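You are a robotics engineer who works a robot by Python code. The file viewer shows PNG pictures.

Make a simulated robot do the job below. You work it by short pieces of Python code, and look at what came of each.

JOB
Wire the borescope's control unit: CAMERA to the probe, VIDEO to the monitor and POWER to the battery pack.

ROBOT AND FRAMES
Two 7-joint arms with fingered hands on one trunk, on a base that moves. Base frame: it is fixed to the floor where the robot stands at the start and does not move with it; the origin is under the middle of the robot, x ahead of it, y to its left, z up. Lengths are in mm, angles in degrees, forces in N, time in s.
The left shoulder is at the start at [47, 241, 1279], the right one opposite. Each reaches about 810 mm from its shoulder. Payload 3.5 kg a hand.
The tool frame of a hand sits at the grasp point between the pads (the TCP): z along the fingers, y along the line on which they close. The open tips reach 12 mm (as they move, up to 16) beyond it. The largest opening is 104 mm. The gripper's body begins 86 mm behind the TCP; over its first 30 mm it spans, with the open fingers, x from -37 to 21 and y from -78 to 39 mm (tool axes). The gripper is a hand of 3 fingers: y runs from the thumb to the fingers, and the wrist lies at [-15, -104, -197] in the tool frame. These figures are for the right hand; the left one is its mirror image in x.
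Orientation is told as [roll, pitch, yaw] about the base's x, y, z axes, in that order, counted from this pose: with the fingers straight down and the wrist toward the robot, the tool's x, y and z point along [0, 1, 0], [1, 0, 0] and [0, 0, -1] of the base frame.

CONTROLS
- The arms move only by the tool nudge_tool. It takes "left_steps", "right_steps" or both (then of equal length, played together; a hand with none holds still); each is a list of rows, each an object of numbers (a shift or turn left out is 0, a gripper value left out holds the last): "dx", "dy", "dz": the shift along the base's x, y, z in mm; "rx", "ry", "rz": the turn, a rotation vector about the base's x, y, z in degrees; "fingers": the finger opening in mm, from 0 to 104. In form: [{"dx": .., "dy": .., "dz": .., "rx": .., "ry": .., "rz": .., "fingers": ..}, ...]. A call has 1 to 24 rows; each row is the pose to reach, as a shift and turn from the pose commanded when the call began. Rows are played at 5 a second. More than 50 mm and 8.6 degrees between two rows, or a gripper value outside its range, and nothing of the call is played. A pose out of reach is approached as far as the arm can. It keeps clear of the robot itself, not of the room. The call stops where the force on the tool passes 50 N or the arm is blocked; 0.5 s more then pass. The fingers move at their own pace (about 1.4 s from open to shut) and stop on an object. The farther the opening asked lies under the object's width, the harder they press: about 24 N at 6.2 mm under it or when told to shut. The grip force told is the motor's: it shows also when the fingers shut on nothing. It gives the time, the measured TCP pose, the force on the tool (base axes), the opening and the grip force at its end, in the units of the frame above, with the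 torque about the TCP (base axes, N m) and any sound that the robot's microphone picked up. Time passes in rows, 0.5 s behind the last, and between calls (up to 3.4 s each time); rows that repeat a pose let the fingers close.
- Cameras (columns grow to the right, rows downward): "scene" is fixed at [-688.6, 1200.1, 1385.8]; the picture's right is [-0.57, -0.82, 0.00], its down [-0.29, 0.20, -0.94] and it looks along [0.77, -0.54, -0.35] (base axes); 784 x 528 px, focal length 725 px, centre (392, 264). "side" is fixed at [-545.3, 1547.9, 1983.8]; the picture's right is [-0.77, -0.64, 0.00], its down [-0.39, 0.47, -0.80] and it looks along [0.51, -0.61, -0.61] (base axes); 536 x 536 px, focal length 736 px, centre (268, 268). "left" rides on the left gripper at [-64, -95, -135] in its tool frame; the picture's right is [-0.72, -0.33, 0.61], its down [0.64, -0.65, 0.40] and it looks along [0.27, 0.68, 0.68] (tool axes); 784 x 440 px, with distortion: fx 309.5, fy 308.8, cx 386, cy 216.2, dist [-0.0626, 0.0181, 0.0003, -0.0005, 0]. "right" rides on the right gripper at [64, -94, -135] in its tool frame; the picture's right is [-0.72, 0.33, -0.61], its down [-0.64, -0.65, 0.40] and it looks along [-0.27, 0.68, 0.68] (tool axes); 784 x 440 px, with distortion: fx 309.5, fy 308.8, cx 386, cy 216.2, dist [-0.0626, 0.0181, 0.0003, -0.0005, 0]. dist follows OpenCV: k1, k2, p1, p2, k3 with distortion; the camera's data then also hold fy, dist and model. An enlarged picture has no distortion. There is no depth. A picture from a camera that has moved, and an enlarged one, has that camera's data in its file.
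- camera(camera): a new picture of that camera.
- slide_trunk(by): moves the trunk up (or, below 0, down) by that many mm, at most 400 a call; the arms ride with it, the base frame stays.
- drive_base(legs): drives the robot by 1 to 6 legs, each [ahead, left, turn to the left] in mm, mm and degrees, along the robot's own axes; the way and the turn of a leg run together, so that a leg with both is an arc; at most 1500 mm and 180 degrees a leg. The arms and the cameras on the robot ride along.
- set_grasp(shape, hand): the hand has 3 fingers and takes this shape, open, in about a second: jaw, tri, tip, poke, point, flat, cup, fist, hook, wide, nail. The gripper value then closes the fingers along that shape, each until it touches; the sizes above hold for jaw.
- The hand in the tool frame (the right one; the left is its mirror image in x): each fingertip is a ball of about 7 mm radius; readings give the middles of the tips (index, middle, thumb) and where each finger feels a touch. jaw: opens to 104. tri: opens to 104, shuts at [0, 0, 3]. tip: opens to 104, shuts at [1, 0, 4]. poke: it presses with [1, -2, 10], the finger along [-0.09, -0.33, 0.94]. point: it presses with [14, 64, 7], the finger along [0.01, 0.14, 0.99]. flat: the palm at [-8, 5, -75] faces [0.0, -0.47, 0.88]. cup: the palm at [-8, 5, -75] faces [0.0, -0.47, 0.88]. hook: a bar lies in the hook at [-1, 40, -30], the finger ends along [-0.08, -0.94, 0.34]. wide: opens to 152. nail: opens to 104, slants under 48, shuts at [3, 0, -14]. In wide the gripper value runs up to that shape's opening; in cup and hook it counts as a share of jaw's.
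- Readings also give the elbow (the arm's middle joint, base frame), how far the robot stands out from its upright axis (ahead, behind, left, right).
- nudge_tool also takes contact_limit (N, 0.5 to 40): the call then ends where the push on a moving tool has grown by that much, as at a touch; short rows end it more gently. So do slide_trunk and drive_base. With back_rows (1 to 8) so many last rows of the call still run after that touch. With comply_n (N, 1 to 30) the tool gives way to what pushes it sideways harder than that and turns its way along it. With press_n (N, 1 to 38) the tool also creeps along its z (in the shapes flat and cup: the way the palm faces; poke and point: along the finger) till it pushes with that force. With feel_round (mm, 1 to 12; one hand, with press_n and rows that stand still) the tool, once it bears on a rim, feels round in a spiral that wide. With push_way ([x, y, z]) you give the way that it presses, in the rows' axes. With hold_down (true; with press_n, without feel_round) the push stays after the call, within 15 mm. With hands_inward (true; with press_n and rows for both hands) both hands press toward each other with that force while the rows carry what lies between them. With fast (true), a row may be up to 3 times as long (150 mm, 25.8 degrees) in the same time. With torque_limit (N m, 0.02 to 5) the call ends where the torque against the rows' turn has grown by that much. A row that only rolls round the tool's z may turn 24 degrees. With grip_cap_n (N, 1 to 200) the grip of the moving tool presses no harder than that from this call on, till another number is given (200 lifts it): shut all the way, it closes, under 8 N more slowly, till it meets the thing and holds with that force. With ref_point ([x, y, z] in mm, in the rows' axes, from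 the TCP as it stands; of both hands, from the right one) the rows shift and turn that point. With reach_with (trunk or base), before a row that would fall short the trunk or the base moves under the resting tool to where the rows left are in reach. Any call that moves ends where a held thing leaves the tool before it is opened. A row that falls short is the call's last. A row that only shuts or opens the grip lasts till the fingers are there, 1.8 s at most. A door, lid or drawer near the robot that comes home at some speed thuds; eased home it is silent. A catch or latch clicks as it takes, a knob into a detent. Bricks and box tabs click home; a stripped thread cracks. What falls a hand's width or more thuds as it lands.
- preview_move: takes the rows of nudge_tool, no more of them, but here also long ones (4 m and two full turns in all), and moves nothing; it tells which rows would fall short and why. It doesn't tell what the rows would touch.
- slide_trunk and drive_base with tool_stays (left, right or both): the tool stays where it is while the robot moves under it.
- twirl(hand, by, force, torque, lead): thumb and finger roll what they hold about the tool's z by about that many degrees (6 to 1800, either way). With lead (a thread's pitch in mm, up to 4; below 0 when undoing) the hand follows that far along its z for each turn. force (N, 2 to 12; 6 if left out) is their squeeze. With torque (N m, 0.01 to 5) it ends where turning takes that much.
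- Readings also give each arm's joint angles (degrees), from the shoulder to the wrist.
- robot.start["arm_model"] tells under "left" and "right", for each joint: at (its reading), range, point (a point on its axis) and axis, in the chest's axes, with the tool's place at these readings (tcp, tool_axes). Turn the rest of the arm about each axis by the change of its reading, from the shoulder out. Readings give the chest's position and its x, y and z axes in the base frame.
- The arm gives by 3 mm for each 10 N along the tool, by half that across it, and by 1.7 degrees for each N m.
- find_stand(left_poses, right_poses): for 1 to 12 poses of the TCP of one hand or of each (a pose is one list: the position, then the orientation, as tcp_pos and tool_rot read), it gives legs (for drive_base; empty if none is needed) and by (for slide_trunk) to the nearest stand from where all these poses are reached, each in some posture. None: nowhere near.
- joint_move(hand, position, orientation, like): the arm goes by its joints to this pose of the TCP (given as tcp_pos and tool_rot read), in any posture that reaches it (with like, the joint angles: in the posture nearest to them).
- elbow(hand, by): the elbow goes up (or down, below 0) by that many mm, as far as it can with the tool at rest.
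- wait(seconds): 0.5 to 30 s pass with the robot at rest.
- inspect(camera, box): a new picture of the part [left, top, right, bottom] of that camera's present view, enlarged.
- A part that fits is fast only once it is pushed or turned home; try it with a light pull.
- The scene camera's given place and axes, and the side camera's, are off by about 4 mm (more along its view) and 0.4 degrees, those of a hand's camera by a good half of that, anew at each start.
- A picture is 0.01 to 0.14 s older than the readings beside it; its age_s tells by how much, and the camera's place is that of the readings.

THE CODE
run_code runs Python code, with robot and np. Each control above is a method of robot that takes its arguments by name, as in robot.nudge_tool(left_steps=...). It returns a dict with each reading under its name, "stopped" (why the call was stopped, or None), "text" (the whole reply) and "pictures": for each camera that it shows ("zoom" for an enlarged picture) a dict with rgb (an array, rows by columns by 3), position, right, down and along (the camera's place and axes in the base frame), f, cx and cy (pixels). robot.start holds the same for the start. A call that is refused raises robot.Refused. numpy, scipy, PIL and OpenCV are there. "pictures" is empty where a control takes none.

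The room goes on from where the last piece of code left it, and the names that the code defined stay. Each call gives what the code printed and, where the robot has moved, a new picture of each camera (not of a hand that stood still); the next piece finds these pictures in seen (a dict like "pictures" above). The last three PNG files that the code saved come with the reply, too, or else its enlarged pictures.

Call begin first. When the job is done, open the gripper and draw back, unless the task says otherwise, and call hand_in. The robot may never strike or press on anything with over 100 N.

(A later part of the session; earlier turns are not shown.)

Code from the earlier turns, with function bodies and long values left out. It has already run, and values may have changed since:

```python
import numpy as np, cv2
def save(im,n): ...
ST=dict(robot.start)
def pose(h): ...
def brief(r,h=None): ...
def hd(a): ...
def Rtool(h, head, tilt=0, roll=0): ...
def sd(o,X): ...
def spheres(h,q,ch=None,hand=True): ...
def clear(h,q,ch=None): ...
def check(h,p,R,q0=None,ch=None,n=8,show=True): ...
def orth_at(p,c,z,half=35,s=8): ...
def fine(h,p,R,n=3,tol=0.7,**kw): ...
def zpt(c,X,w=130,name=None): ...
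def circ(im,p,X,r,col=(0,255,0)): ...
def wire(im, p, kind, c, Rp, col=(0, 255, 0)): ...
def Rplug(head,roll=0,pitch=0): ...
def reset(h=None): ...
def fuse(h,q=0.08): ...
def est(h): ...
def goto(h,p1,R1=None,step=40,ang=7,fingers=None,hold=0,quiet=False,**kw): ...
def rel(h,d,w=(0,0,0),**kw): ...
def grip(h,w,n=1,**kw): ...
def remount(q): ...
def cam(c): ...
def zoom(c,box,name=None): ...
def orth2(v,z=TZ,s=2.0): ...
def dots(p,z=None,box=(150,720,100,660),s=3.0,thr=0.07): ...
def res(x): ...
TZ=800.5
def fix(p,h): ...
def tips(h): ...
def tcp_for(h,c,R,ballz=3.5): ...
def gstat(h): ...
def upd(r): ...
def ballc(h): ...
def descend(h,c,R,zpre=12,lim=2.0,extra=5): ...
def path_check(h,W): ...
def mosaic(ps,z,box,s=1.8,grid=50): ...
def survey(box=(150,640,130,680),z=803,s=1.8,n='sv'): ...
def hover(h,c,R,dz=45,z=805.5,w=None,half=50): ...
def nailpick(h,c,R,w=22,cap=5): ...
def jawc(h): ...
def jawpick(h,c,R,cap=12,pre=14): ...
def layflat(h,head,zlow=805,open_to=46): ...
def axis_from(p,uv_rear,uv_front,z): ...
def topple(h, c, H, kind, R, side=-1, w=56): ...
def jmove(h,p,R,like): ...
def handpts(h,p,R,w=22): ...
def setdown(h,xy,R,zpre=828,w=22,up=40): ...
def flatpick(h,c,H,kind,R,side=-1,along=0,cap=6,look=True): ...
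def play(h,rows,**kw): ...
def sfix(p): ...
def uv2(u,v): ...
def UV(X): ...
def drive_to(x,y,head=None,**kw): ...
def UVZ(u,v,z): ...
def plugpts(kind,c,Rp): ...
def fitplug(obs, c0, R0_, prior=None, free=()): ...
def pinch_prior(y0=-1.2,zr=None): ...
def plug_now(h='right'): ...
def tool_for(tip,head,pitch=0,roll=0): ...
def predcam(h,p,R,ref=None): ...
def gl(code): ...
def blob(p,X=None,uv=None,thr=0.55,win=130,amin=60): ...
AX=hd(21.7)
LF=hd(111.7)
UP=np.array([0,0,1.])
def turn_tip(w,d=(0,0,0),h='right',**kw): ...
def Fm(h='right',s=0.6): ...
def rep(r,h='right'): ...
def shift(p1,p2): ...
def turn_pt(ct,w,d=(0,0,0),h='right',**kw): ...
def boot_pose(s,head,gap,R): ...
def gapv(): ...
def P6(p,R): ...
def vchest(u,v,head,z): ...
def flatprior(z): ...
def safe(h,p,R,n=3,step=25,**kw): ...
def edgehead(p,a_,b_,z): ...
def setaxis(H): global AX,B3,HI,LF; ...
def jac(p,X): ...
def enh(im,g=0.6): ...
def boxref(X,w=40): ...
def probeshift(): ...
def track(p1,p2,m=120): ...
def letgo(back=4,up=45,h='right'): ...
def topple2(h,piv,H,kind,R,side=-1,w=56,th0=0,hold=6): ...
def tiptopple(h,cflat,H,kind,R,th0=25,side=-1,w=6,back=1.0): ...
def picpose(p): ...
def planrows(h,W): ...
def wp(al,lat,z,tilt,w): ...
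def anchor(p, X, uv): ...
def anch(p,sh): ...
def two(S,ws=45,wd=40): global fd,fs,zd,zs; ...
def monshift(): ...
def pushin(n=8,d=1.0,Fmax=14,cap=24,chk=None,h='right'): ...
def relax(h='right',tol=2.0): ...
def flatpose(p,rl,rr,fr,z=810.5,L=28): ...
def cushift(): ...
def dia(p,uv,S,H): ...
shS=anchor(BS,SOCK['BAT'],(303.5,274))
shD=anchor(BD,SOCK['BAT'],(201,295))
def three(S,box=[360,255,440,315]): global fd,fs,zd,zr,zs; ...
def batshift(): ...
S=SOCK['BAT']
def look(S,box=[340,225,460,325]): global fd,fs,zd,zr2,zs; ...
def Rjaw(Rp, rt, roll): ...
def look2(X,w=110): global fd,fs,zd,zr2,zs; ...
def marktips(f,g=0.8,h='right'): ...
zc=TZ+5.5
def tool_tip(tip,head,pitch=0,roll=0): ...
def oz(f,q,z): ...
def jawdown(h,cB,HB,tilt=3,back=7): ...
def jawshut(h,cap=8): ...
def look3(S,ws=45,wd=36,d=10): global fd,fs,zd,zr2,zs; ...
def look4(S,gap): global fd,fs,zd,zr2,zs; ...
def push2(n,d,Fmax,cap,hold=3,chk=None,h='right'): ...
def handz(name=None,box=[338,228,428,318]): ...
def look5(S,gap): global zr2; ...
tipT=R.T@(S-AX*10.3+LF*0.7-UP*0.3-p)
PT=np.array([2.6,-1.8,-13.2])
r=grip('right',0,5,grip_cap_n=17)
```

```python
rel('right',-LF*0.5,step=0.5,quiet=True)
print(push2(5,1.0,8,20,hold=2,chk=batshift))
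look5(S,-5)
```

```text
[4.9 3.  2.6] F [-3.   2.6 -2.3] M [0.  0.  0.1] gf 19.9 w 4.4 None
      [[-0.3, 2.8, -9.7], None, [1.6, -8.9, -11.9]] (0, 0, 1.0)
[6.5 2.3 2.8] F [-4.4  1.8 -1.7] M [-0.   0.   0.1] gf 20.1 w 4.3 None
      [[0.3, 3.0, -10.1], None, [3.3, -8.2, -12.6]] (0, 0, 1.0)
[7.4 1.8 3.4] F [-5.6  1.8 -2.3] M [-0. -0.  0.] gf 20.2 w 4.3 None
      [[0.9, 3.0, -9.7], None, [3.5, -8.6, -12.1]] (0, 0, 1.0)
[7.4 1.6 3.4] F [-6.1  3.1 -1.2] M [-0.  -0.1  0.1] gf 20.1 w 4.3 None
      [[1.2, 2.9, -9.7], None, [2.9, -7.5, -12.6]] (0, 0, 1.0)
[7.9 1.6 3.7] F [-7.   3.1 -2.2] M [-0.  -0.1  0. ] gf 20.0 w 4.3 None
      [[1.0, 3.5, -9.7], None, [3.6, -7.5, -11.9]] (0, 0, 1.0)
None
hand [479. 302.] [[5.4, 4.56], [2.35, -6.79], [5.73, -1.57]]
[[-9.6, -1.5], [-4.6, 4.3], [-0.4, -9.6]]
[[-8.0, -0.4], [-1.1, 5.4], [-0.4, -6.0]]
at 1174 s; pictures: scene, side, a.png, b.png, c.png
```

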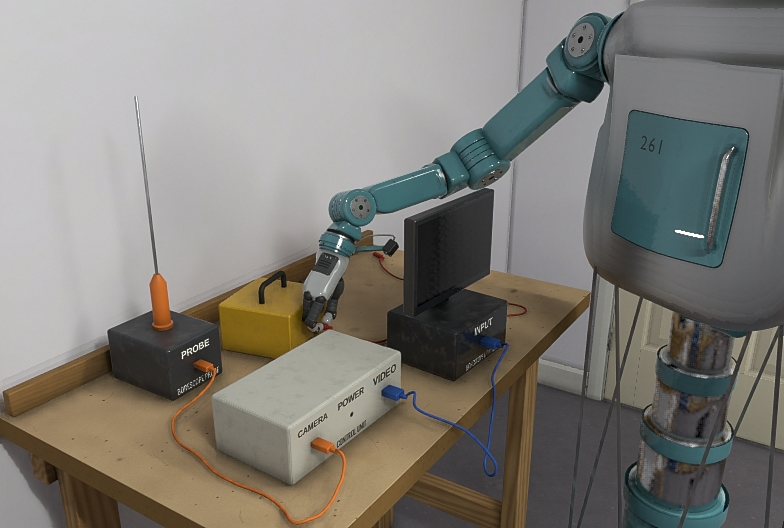

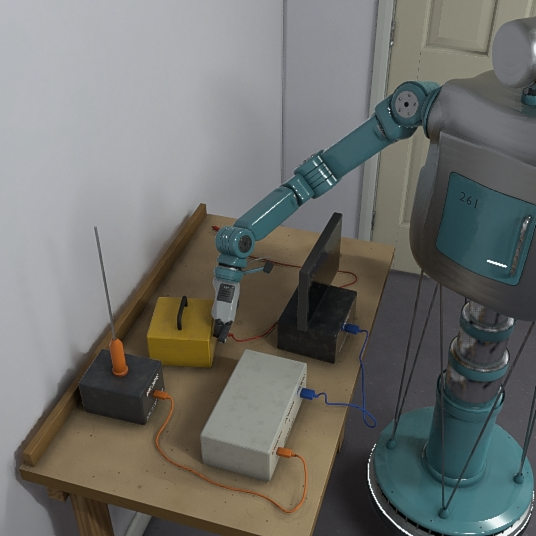

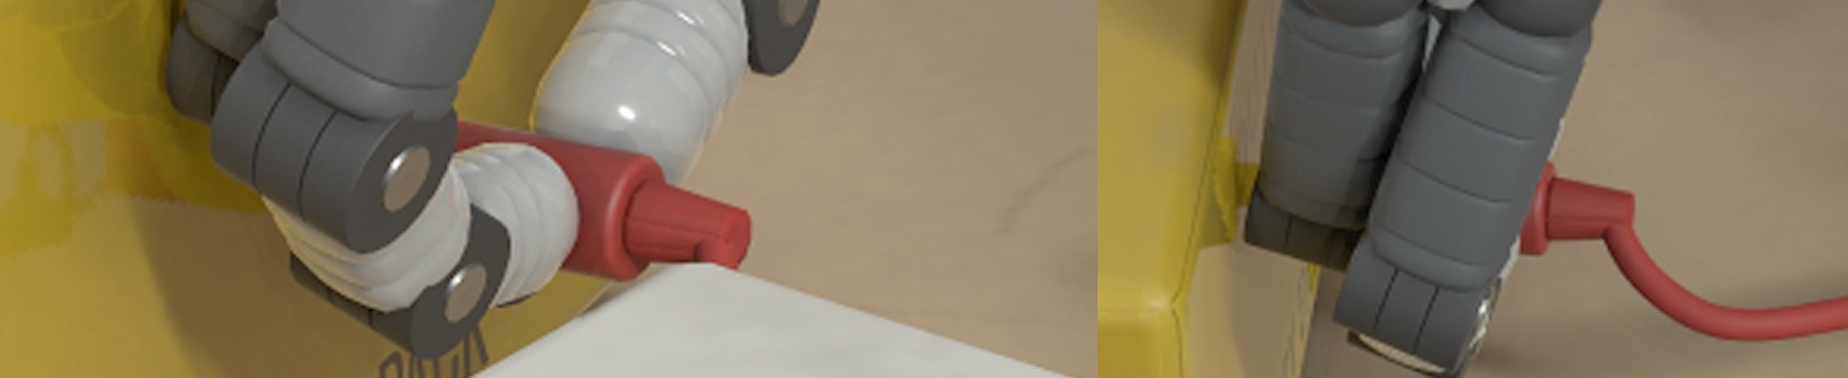

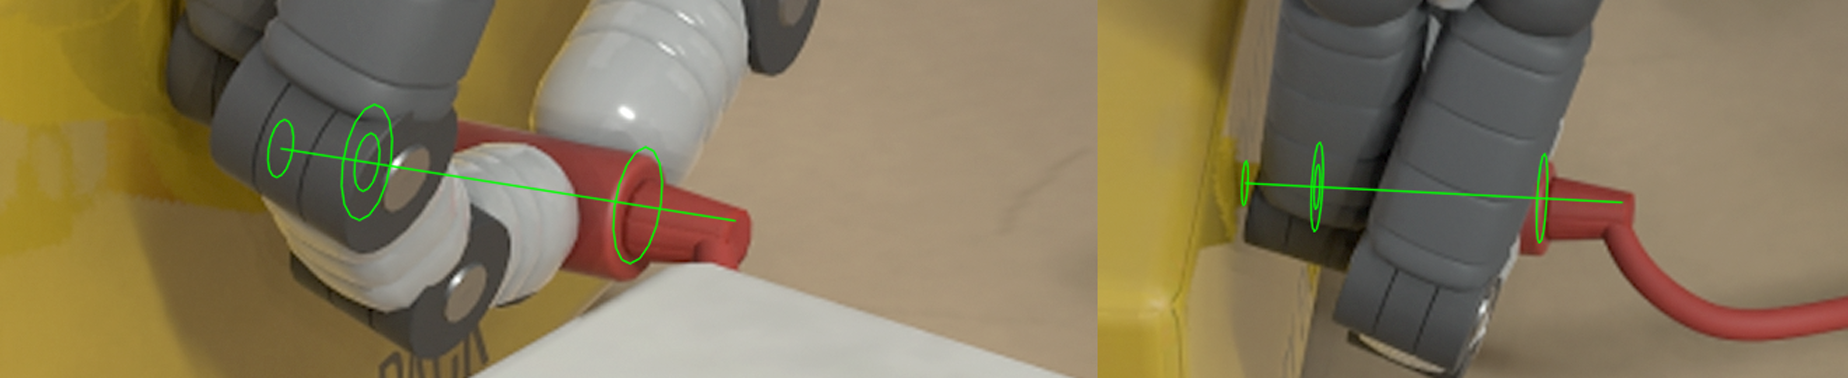

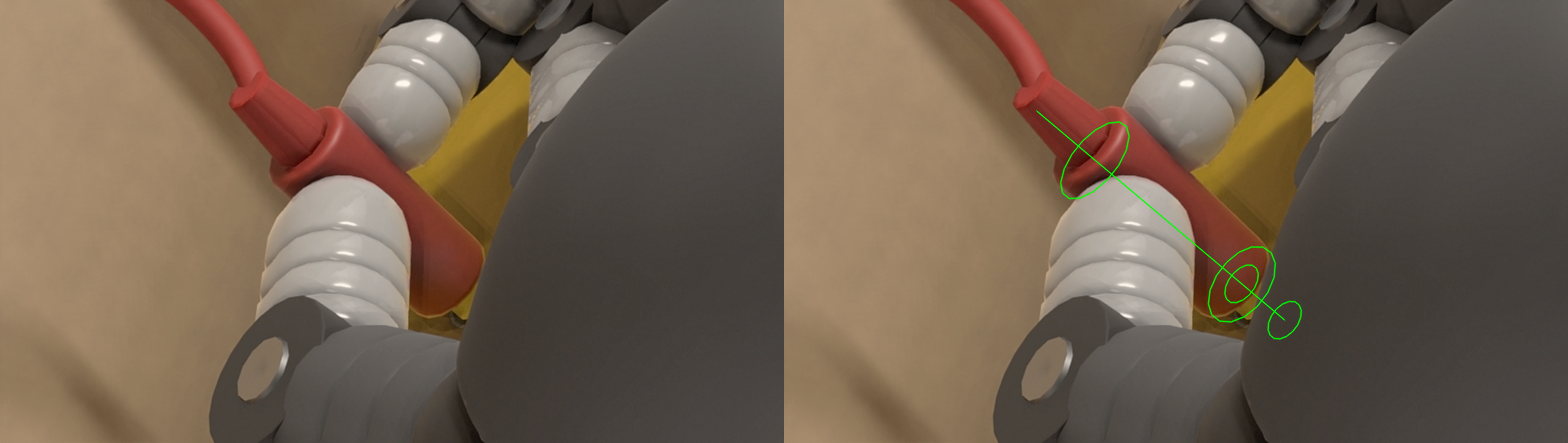

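```python
r=turn_pt(PT,UP*2.5,-UP*0.3,step=0.7,ang=0.8,quiet=True,hold=5);rep(r);print(ST.get('right_touch'),r['text'][-200:] if 'heard' in r['text'] else '')
look5(S,-5)
```

```text
[9.5 1.3 2.5] F [-6.6  2.2 -1.9] M [-0. -0.  0.] gf 20.2 w 4.3 None
[[1.4, 2.0, -10.3], None, [3.1, -7.7, -11.9]] 
hand [481. 313.] [[5.31, 4.84], [2.55, -6.6], [5.75, -1.59]]
[[-9.6, -1.5], [-4.6, 4.3], [-0.4, -9.6]]
[[-8.0, -0.4], [-1.1, 5.4], [-0.4, -6.0]]
at 1176 s; pictures: scene, side, a.png, b.png, c.png
```

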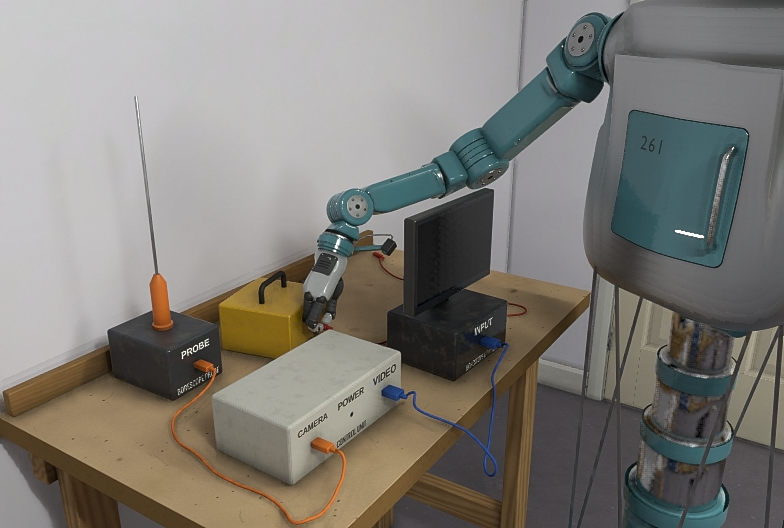

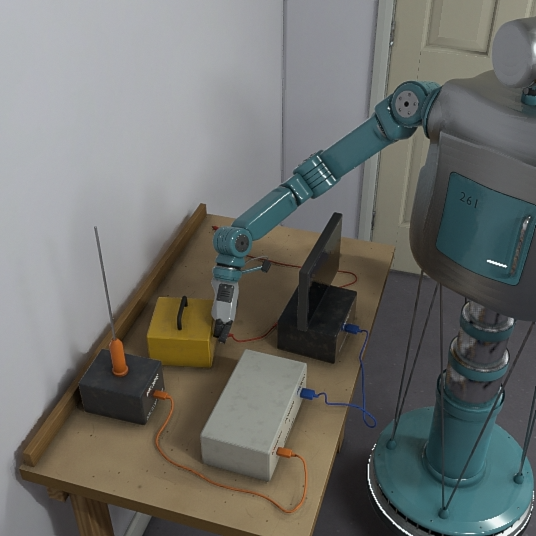

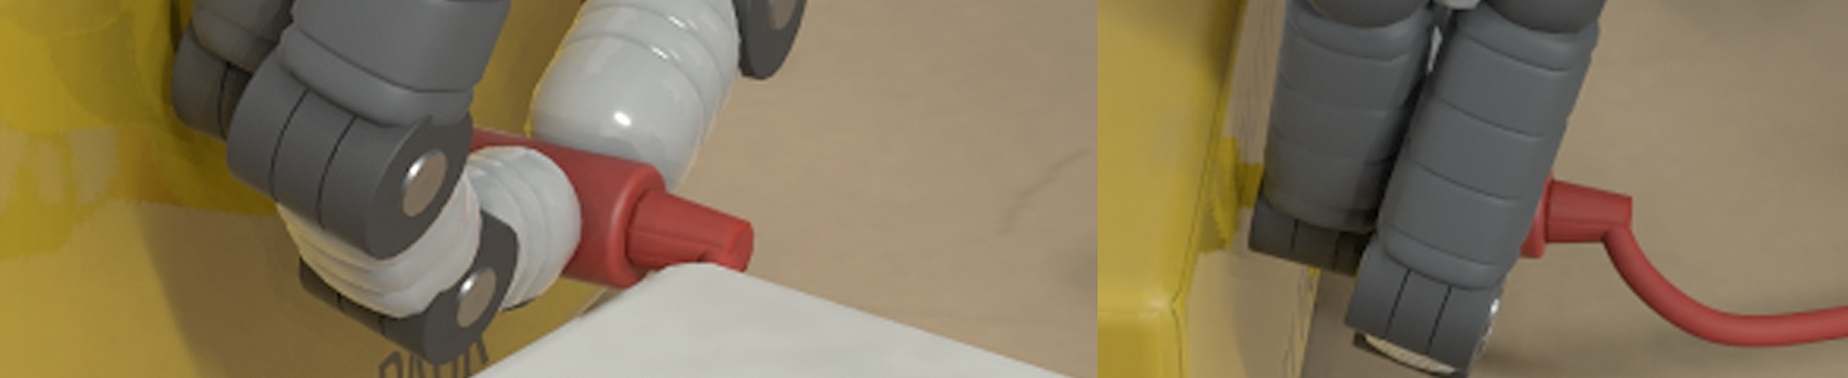

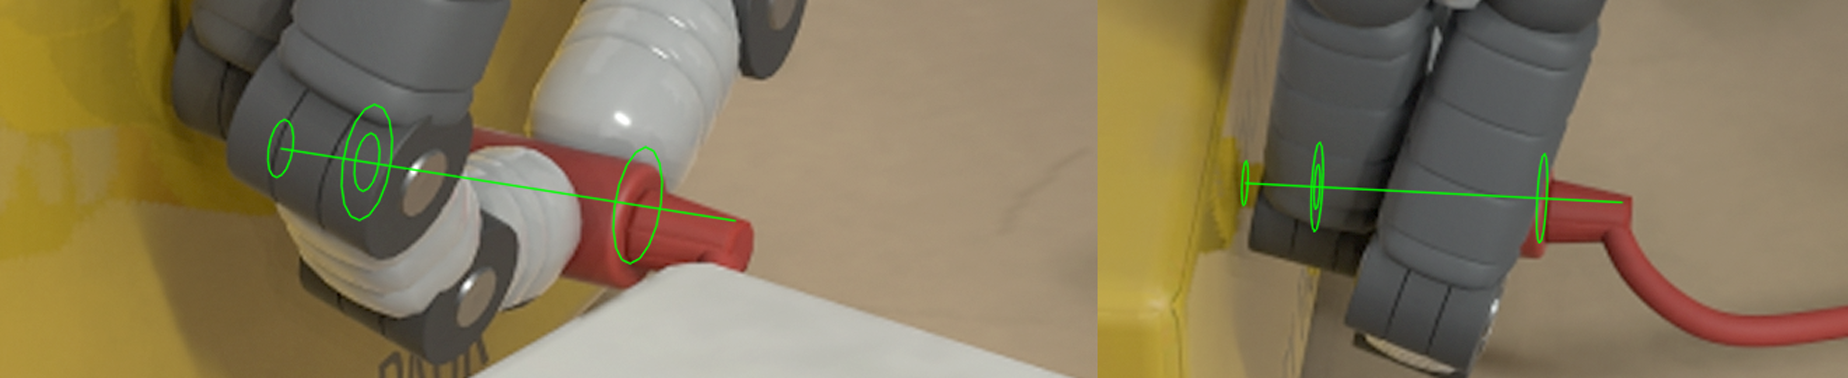

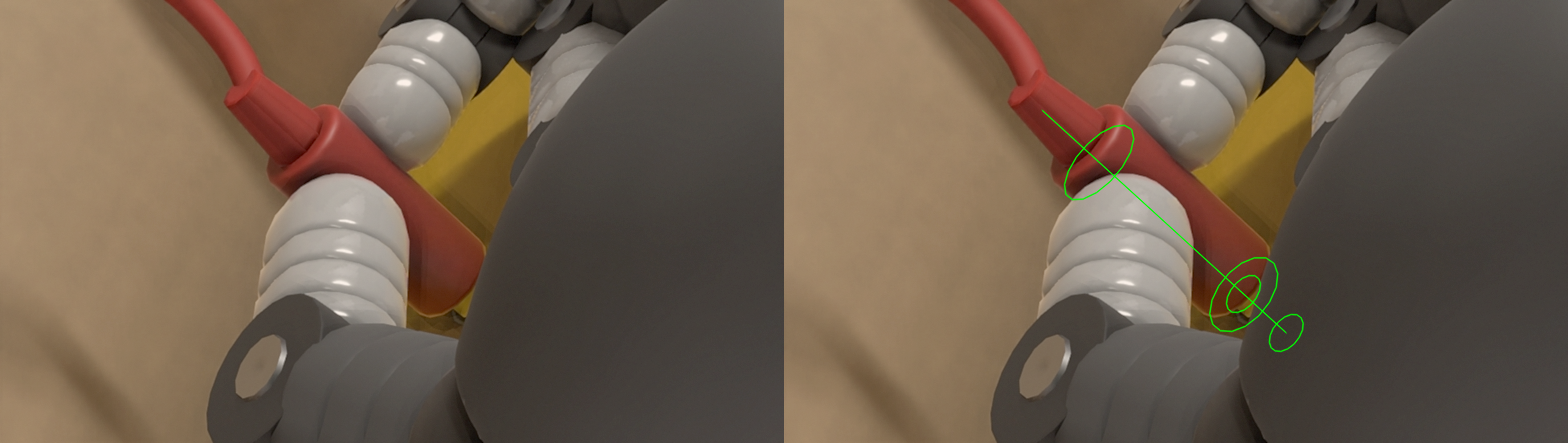

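```python
r=turn_pt(PT,UP*1.5,UP*0.3,step=0.7,ang=0.8,quiet=True,hold=1);rep(r)
print(push2(6,1.0,12.5,24,hold=2,chk=batshift))
look5(S,-5)
```

```text
[9.7 1.7 2.6] F [-5.9  0.9 -2. ] M [-0.  -0.1  0. ] gf 20.4 w 4.3 None
[9.7 1.6 2.6] F [-7.6  1.5 -1.3] M [-0.  -0.1  0. ] gf 24.7 w 4.0 None
      [[0.3, 3.9, -9.6], None, [2.2, -6.5, -10.0]] (-1, 0, 1.0)
[9.9 2.3 2.4] F [-9.1  1.  -1.1] M [ 0.  -0.1  0. ] gf 24.0 w 3.7 None
      [[1.2, 3.0, -10.5], None, [3.8, -7.2, -10.5]] (-1, 0, 1.0)
[10.1  2.3  2.4] F [-9.4  2.3 -2. ] M [-0.  -0.1  0.1] gf 24.3 w 3.7 None
      [[1.1, 2.5, -9.7], None, [3.3, -6.7, -11.5]] (-1, 0, 1.0)
[10.1  1.8  2.4] F [-11.5   1.8  -0.9] M [ 0.1 -0.1 -0. ] gf 23.4 w 3.6 None
      [[0.9, 2.7, -9.7], None, [3.4, -7.1, -11.1]] (-1, 0, 1.0)
[12.1  1.1  3.1] F [-9.5  0.9 -1.2] M [-0.1 -0.1  0.1] gf 23.5 w 3.3 None
      [[1.4, 4.2, -9.4], [-17.4, 24.3, -29.5], [3.6, -7.1, -11.1]] (-1, 0, 1.0)
  !! heard: snap
[12.6  1.   3.1] F [-11.    1.6  -2.5] M [-0.  -0.1  0.1] gf 23.7 w 3.5 None
      [[0.2, 3.4, -10.2], [-18.7, 24.4, -30.2], [3.2, -6.6, -11.2]] (-1, 0, 1.0)
snap
hand [452. 291.] [[5.38, 5.15], [2.85, -6.45], [5.73, -1.72]]
[[-9.6, -1.5], [-4.6, 4.3], [-0.4, -9.6]]
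[[-8.0, -0.4], [-1.1, 5.4], [-0.4, -6.0]]
at 1183 s; pictures: scene, right, side, a.png, b.png, c.png
```

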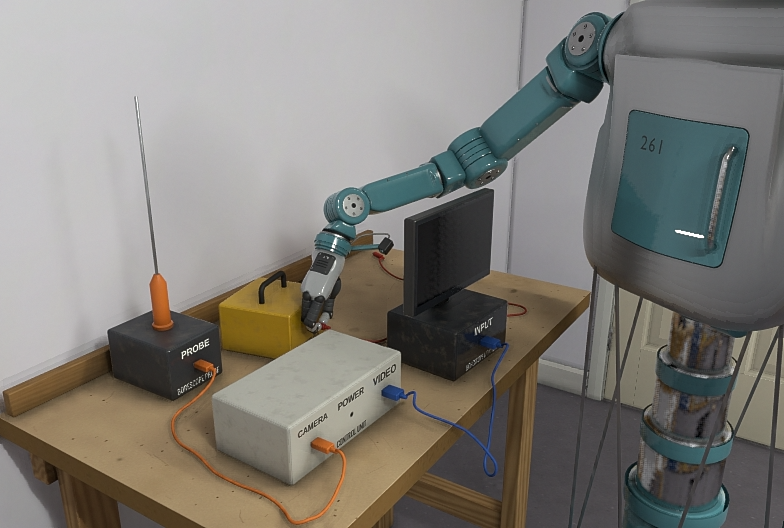

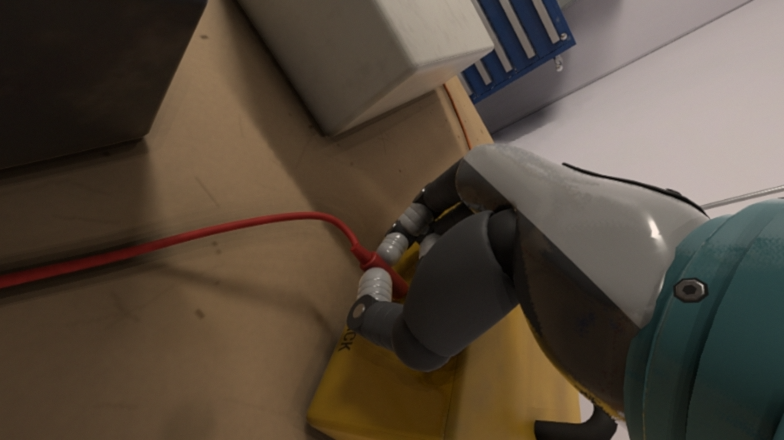

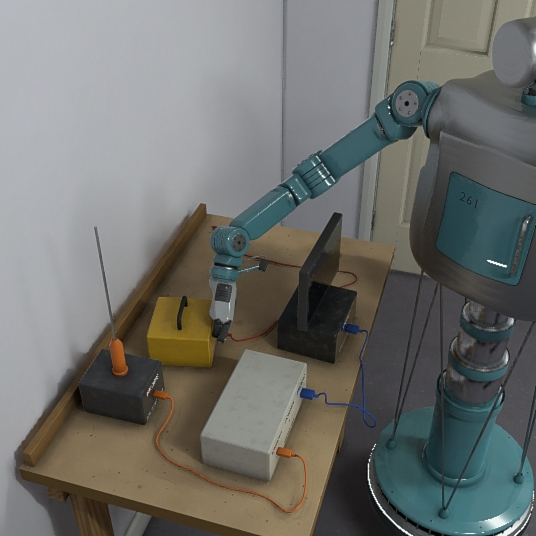

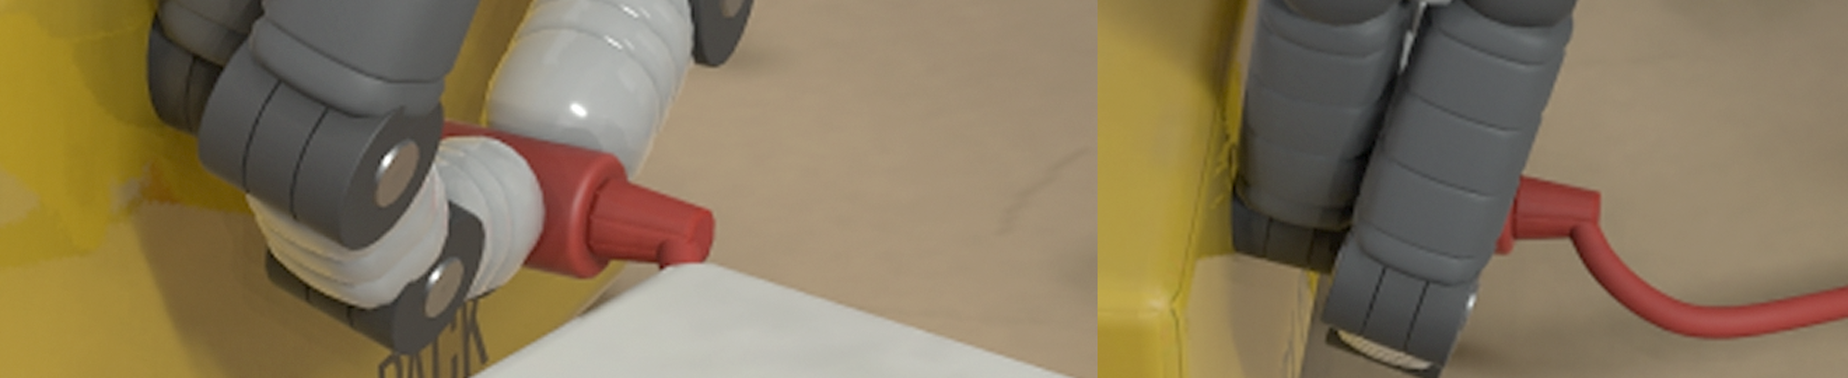

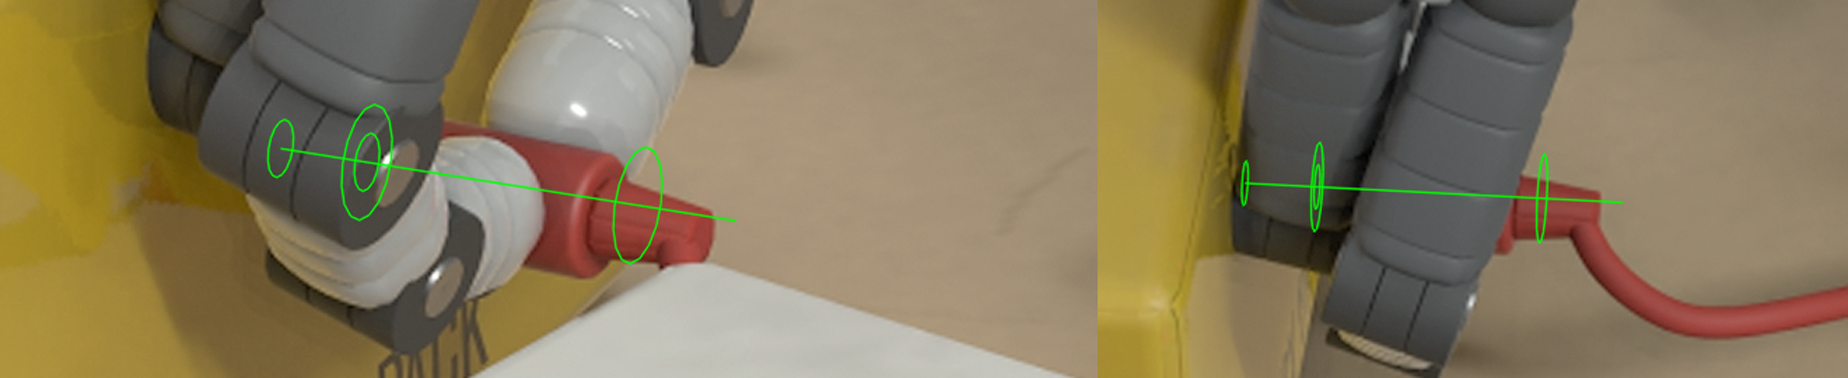

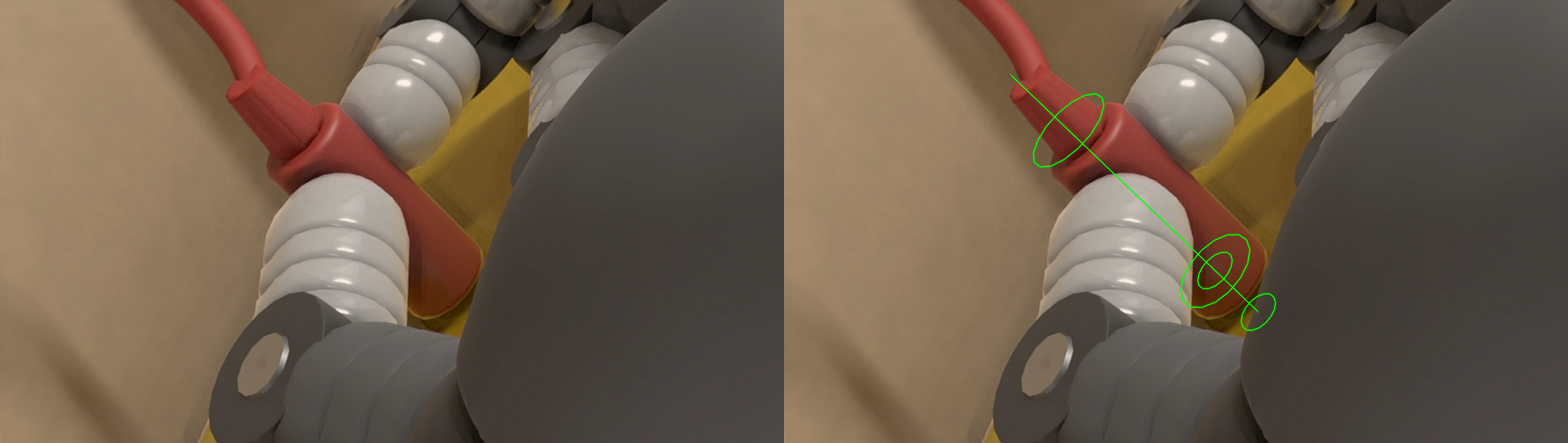

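```python
print(push2(1,1.0,13,24,hold=2,chk=batshift))
relax()
r=rel('right',[0,0,0],quiet=True,hold=3);rep(r)
grip('right',30,5,grip_cap_n=12)
r=rel('right',-AX*5,step=2,quiet=True);r=rel('right',-AX*14+UP*50,step=8,quiet=True,hold=2);gstat('right')
zs=zpt('scene',S-AX*14-shS,45);zd=zpt('side',S-AX*14-shD,36);save(np.hstack([enh(zs['rgb'],0.7),enh(zd['rgb'],0.7)[:528]]),'a');print(batshift())
```

```text
[13.3  1.   2.6] F [-11.5   1.   -0.9] M [ 0.  -0.2  0.1] gf 24.1 w 3.5 None
      [[1.1, 3.0, -10.2], [-17.3, 24.8, -30.5], [3.4, -6.8, -11.4]] (-1, 0, 1.0)
None
[12.6  1.5  2.9] F [-2.9 -0.6 -0.1] M [ 0. -0.  0.] gf 23.9 w 2.9 None
[12.6  1.5  2.9] F [-3.   0.2 -1. ] M [0. 0. 0.] gf 24.1 w 2.9 None
 grip w 29.9 gf 0.0 tips [[1.4, 22.1, -14.2], [-8.5, -4.6, -47.4], [2.2, -22.7, -15.6]] touch None F [-0.7, -0.6, 0.6]
(-1, 0, 1.0)
at 1192 s; pictures: scene, right, side, a.png
```

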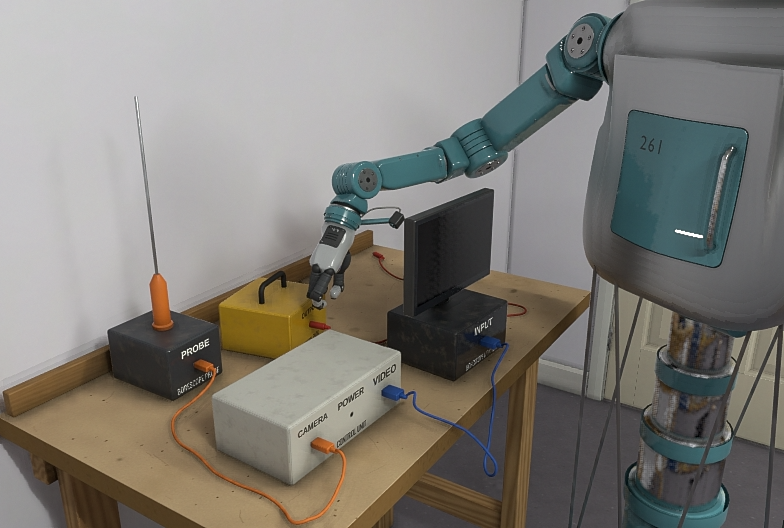

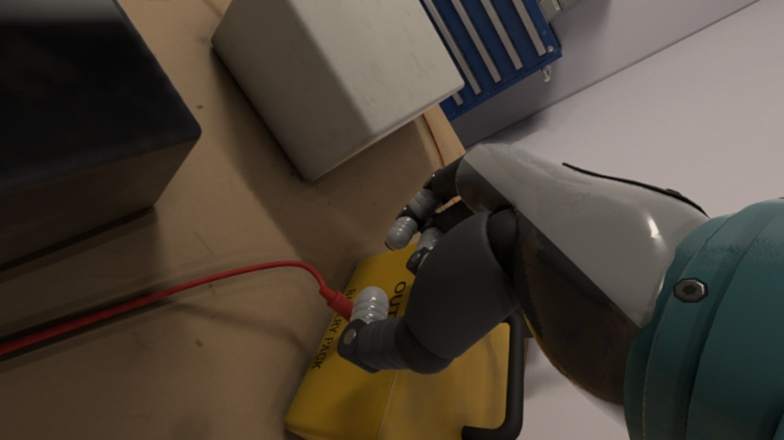

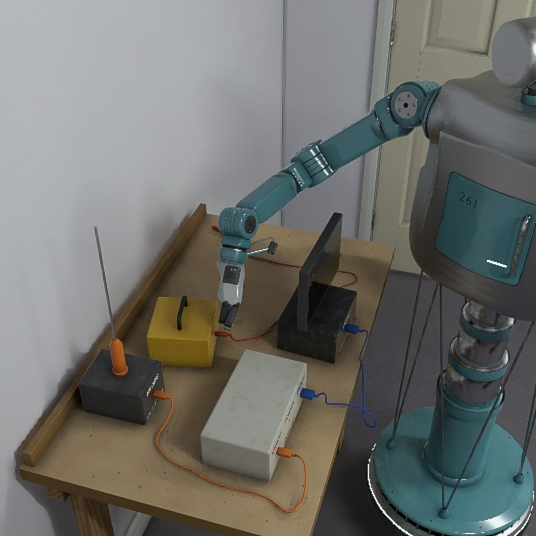

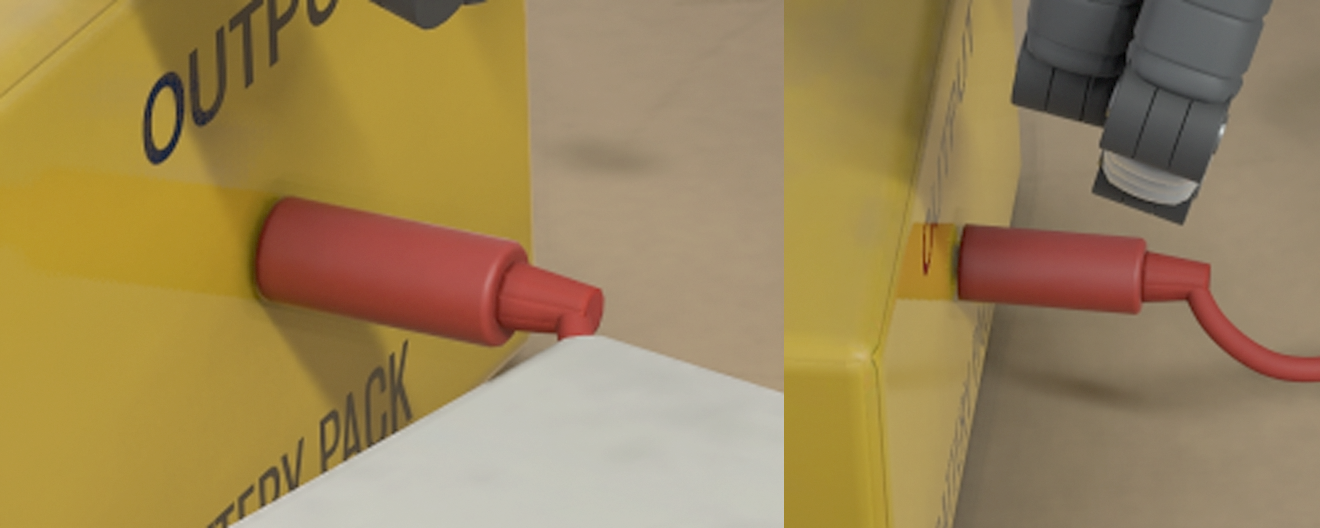

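```python
print({k:v for k,v in ST.items() if 'base' in k or 'chest' in k or 'joint' in k or 'tcp' in k or 'rot' in k})
save(enh(zoom('side',[150,190,400,440])['rgb'],0.8),'a');save(enh(zoom('scene',[340,220,600,395])['rgb'],0.8),'b')
```

```text
{'left_tcp_pos': [-475.1, 564.1, 1121.0], 'left_tool_rot': [0.1, 9.8, 65.4], 'left_joint angles': [-0.5, 67.2, 25.7, 125.5, 78.6, -92.8, 6.3], 'right_tcp_pos': [310.9, 644.5, 885.6], 'right_tool_rot': [-8.2, -0.5, 124.0], 'right_joint angles': [18.5, 47.3, -18.4, 85.8, 63.6, -52.7, -37.2], 'chest position': [-104.1, 206.2, 1306.2], 'chest axes': [[0.0796, 0.9949, -0.0613], [-0.9968, 0.0797, 0.0], [0.0049, 0.0611, 0.9981]], "left joints allow a turn about the tool's z of": [180.0, -160.0], "right joints allow a turn about the tool's z of": [210.0, -90.0]}
at 1192 s; pictures: a.png, b.png
```

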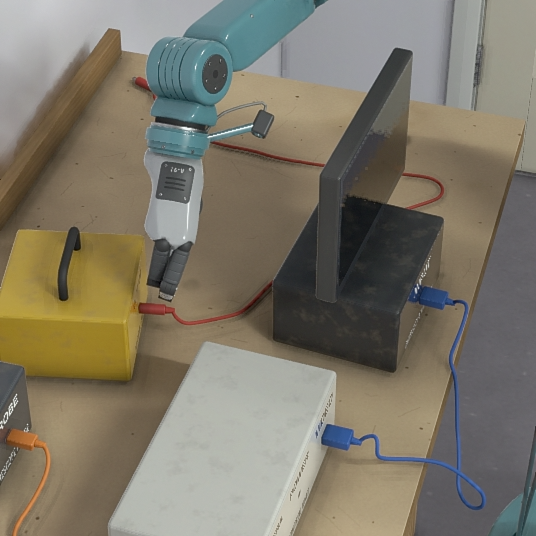

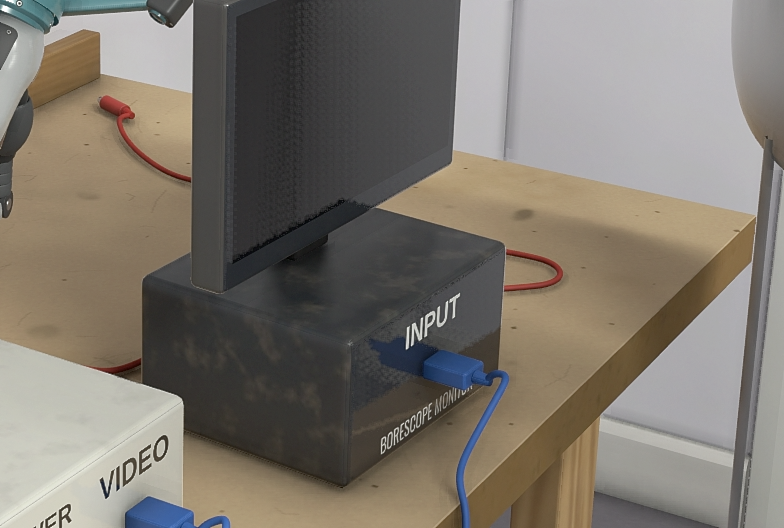

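```python
print(ST['robot x, y, heading'],UV(ST['robot x, y, heading']))
zs=zoom('scene',[360,245,400,272]);zd=zoom('side',[205,215,235,245]);save(np.hstack([enh(zs['rgb'],0.8),enh(zd['rgb'],0.8)[:528]]),'a')
cR2=np.array([665,300,TZ+7.5])
for (u,v,hh,z) in [(-25,20,80,1305),(-25,-40,80,1305),(-25,-60,75,1305),(-25,0,70,1305),(-25,-80,85,1305)]:
    ch=vchest(u,v,hh,z);print(u,v,hh,z)
    for H in (0,):
        Rb=Rtool('right',H,10,0);t=cR2-hd(H)*10-Rb@ballc('right')
        q=check('right',t+UP*120,Rb,ch=ch,show=False);q=check('right',t,Rb,q,ch=ch)
```

```text
[-106.4, 181.6, 85.6] [-31. 208.]
-25 20 80 1305
err 0/0 end (41, 'rail', 'palm') worst (41, 'rail', 'palm') q [ 14.  48.  -2.  43.  84. -39. -68.] elbow [ 446.   33. 1110.]
-25 -40 80 1305
err 0/0 end (41, 'rail', 'palm') worst (41, 'rail', 'palm') q [ 23.  44.  -8.  40.  76. -38. -61.] elbow [ 459.   17. 1108.]
-25 -60 75 1305
err 0/0 end (41, 'rail', 'palm') worst (41, 'rail', 'palm') q [ 39.  36. -13.  26.  72. -38. -68.] elbow [ 453.   32. 1119.]
-25 0 70 1305
err 0/0 end (41, 'rail', 'palm') worst (41, 'rail', 'palm') q [ 41.  35. -13.  22.  75. -40. -77.] elbow [ 438.   56. 1124.]
-25 -80 85 1305
err 0/0 end (41, 'rail', 'palm') worst (41, 'rail', 'palm') q [ 19.  46.  -6.  42.  75. -36. -56.] elbow [ 472.    5. 1108.]
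at 1192 s; pictures: a.png
```

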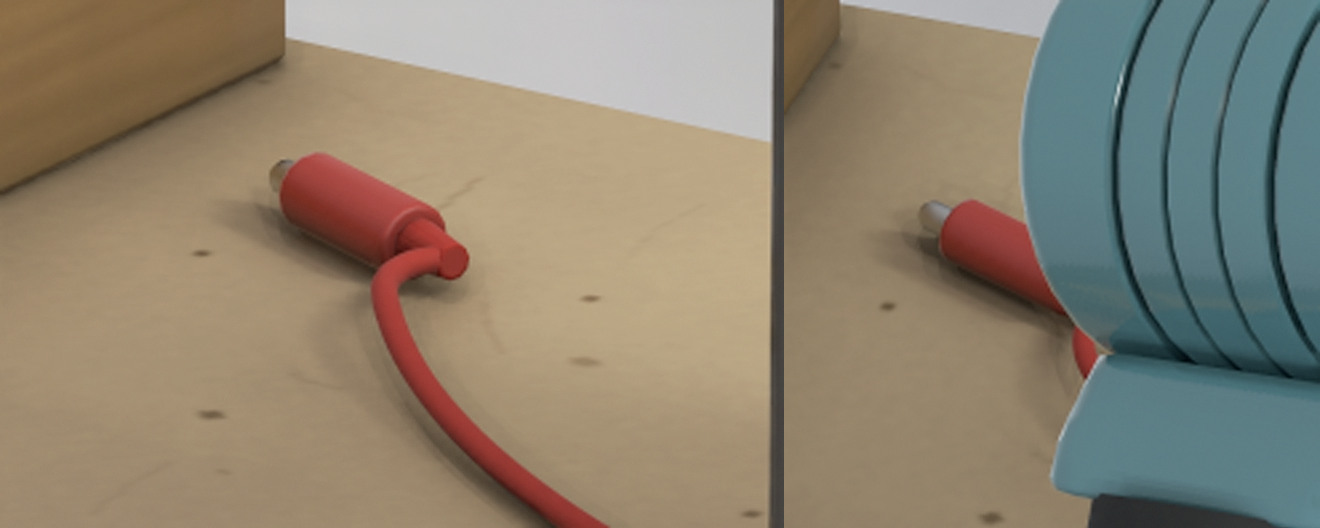

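```python
p,R=est('right');ok=safe('right',p+UP*70+uv2(20,-30),R,n=2,step=20)
b=uv2(-27,20);drive_to(b[0],b[1],80,contact_limit=8)
Rb=Rtool('right',0,10,0);t=cR2-hd(0)*10-Rb@ballc('right')
check('right',t+UP*70+hd(-90)*20-hd(0)*15,Rb)
```

```text
at [340.2 623.9 956.4] clear (102, 'screen', 'cam') q [15.3, 57.3, -11.8, 94.7, 70.9, -58.1, -34.1]
base [-35.4, 12.5, 79.7] [-28.  25.] None right [456.2, 405.2, 955.3] [575. 205.]
err 0/0 end (85, 'wall', 'palm') worst (85, 'wall', 'palm') q [ -8.  59.   5.  70.  80. -38. -44.] elbow [ 468.  -38. 1150.]
at 1198 s; pictures: scene, right, left, side
```

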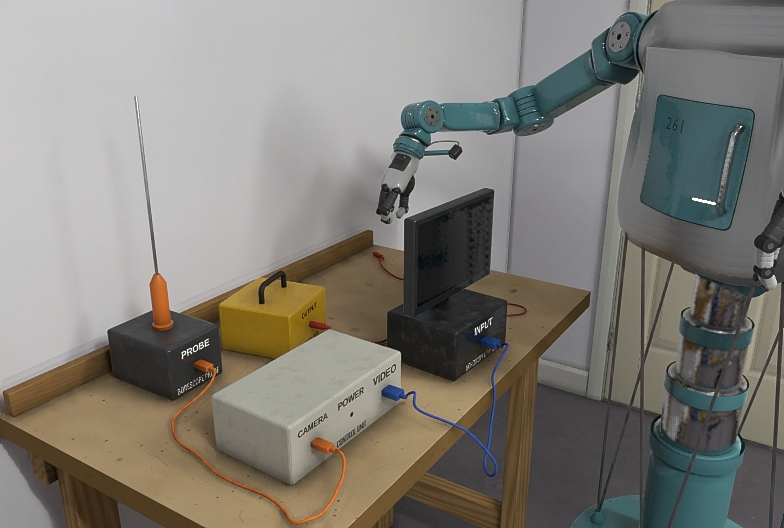

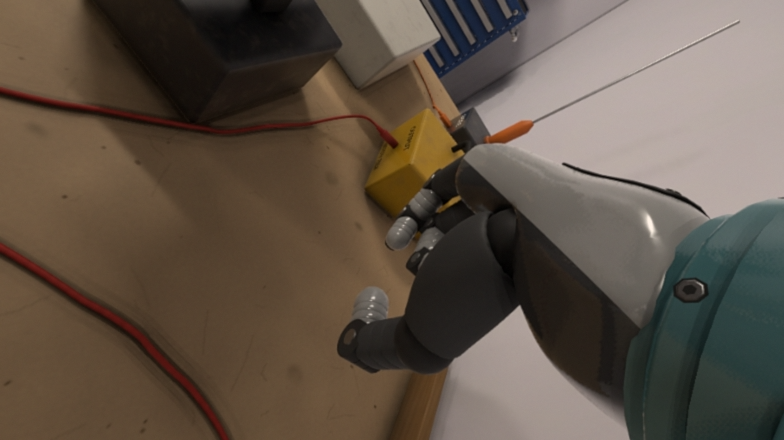

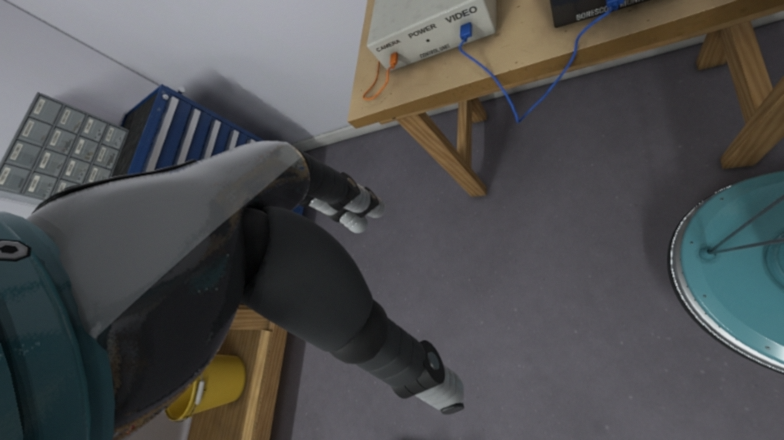

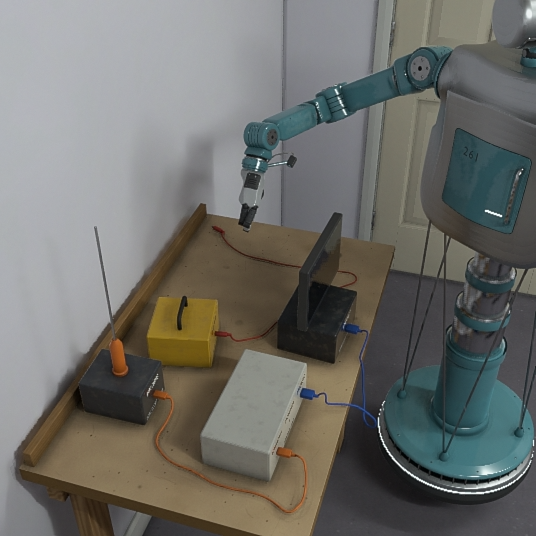

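```python
ph=t+UP*50+hd(-90)*28-hd(0)*18
ok=safe('right',ph+UP*50,Rb,n=3,step=30)
ok=safe('right',ph,Rb,n=2,step=15,contact_limit=4)
grip('right',24,3,grip_cap_n=5)
zr2=zpt('right',cR2,130);save(enh(zr2['rgb'],0.7),'a')
```

```text
at [641.6 272.8 892.4] clear (91, 'wall', 'palm') q [-15.4, 61.7, 12.5, 77.1, 80.2, -40.6, -40.1]
at [640.2 272.  843.1] clear (91, 'wall', 'palm') q [-8.1, 55.9, 6.7, 68.7, 80.2, -37.6, -47.9]
at 1206 s; pictures: scene, right, side, a.png
```

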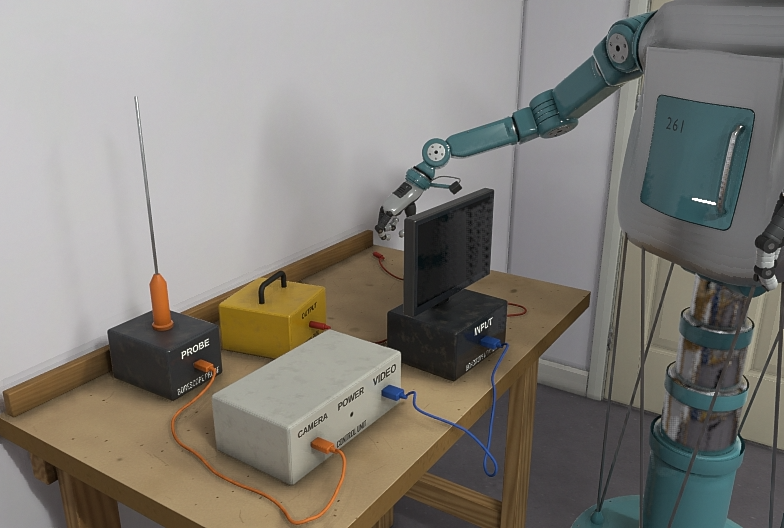

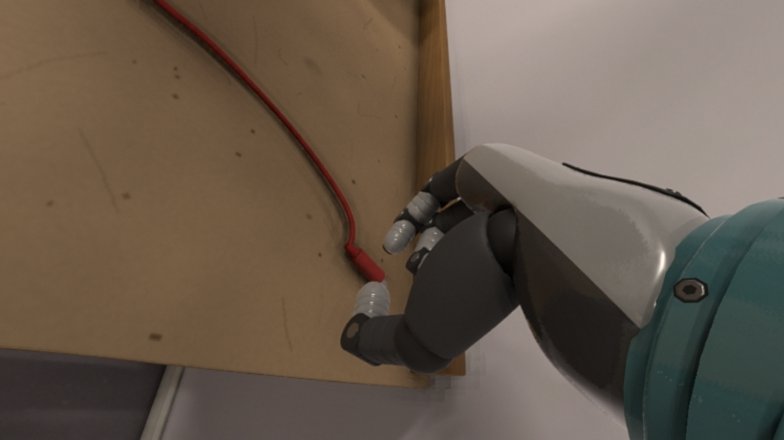

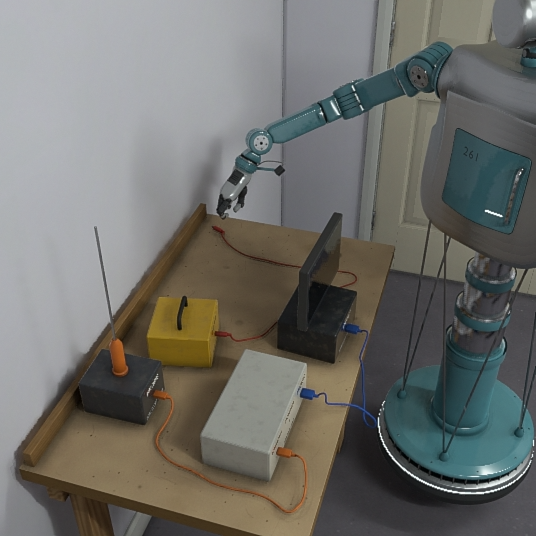

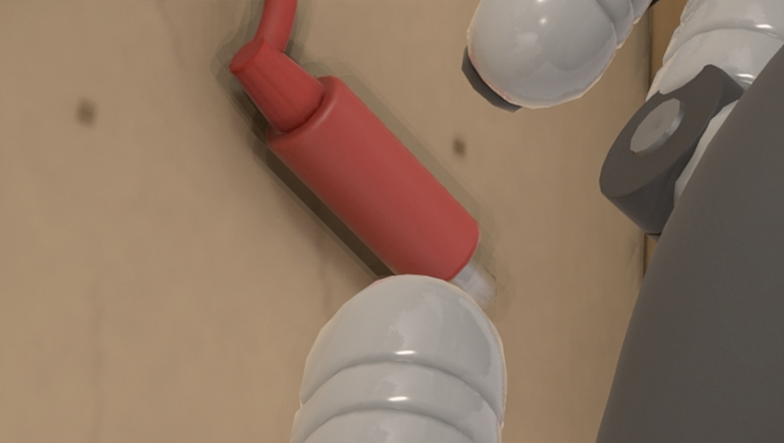

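```python
PH=np.array([oz(zr2,q,zc) for q in [(483,292),(447,255),(303,113),(247,54)]]);print(PH,np.linalg.norm(np.diff(PH,axis=0),axis=1));HB=np.degrees(np.arctan2(*(PH[1]-PH[3])[[1,0]]));print(HB,np.degrees(np.arctan2(*(PH[1]-PH[2])[[1,0]])))
cB=(PH[1]+PH[2])/2
Rb=Rtool('right',HB,9,0);cp=cB-hd(HB)*11;t=np.array([cp[0],cp[1],TZ+7.5])-Rb@ballc('right')
check('right',t,Rb)
ok=safe('right',t+UP*22,Rb,n=2,step=8,contact_limit=3);r=goto('right',t+UP*10,Rb,step=3,quiet=True,hold=1,contact_limit=2.5)
zr2=handz('a',[330,222,440,322]);print(jac(zr2,cp).tolist(),pose('right')[0]-t)
```

```text
[[683.5 303.2 806. ]
 [675.9 303.2 806. ]
 [647.9 302.6 806. ]
 [637.5 302.7 806. ]] [ 7.5 28.  10.4]
0.7191875108752634 1.306144027073303
err 0/0 end (42, 'rail', 'palm') worst (42, 'rail', 'palm') q [ 16.  47.  -1.  41.  84. -41. -70.] elbow [ 443.   41. 1112.]
at [656.7 303.9 816.2] clear (56, 'rail', 'palm') q [11.1, 50.2, -0.2, 49.4, 81.9, -41.2, -62.1]
[[5.72, 0.63], [-0.44, -7.82], [5.42, -1.44]] [ 0.7  0.6 11.3]
at 1210 s; pictures: scene, right, side, a.png
```

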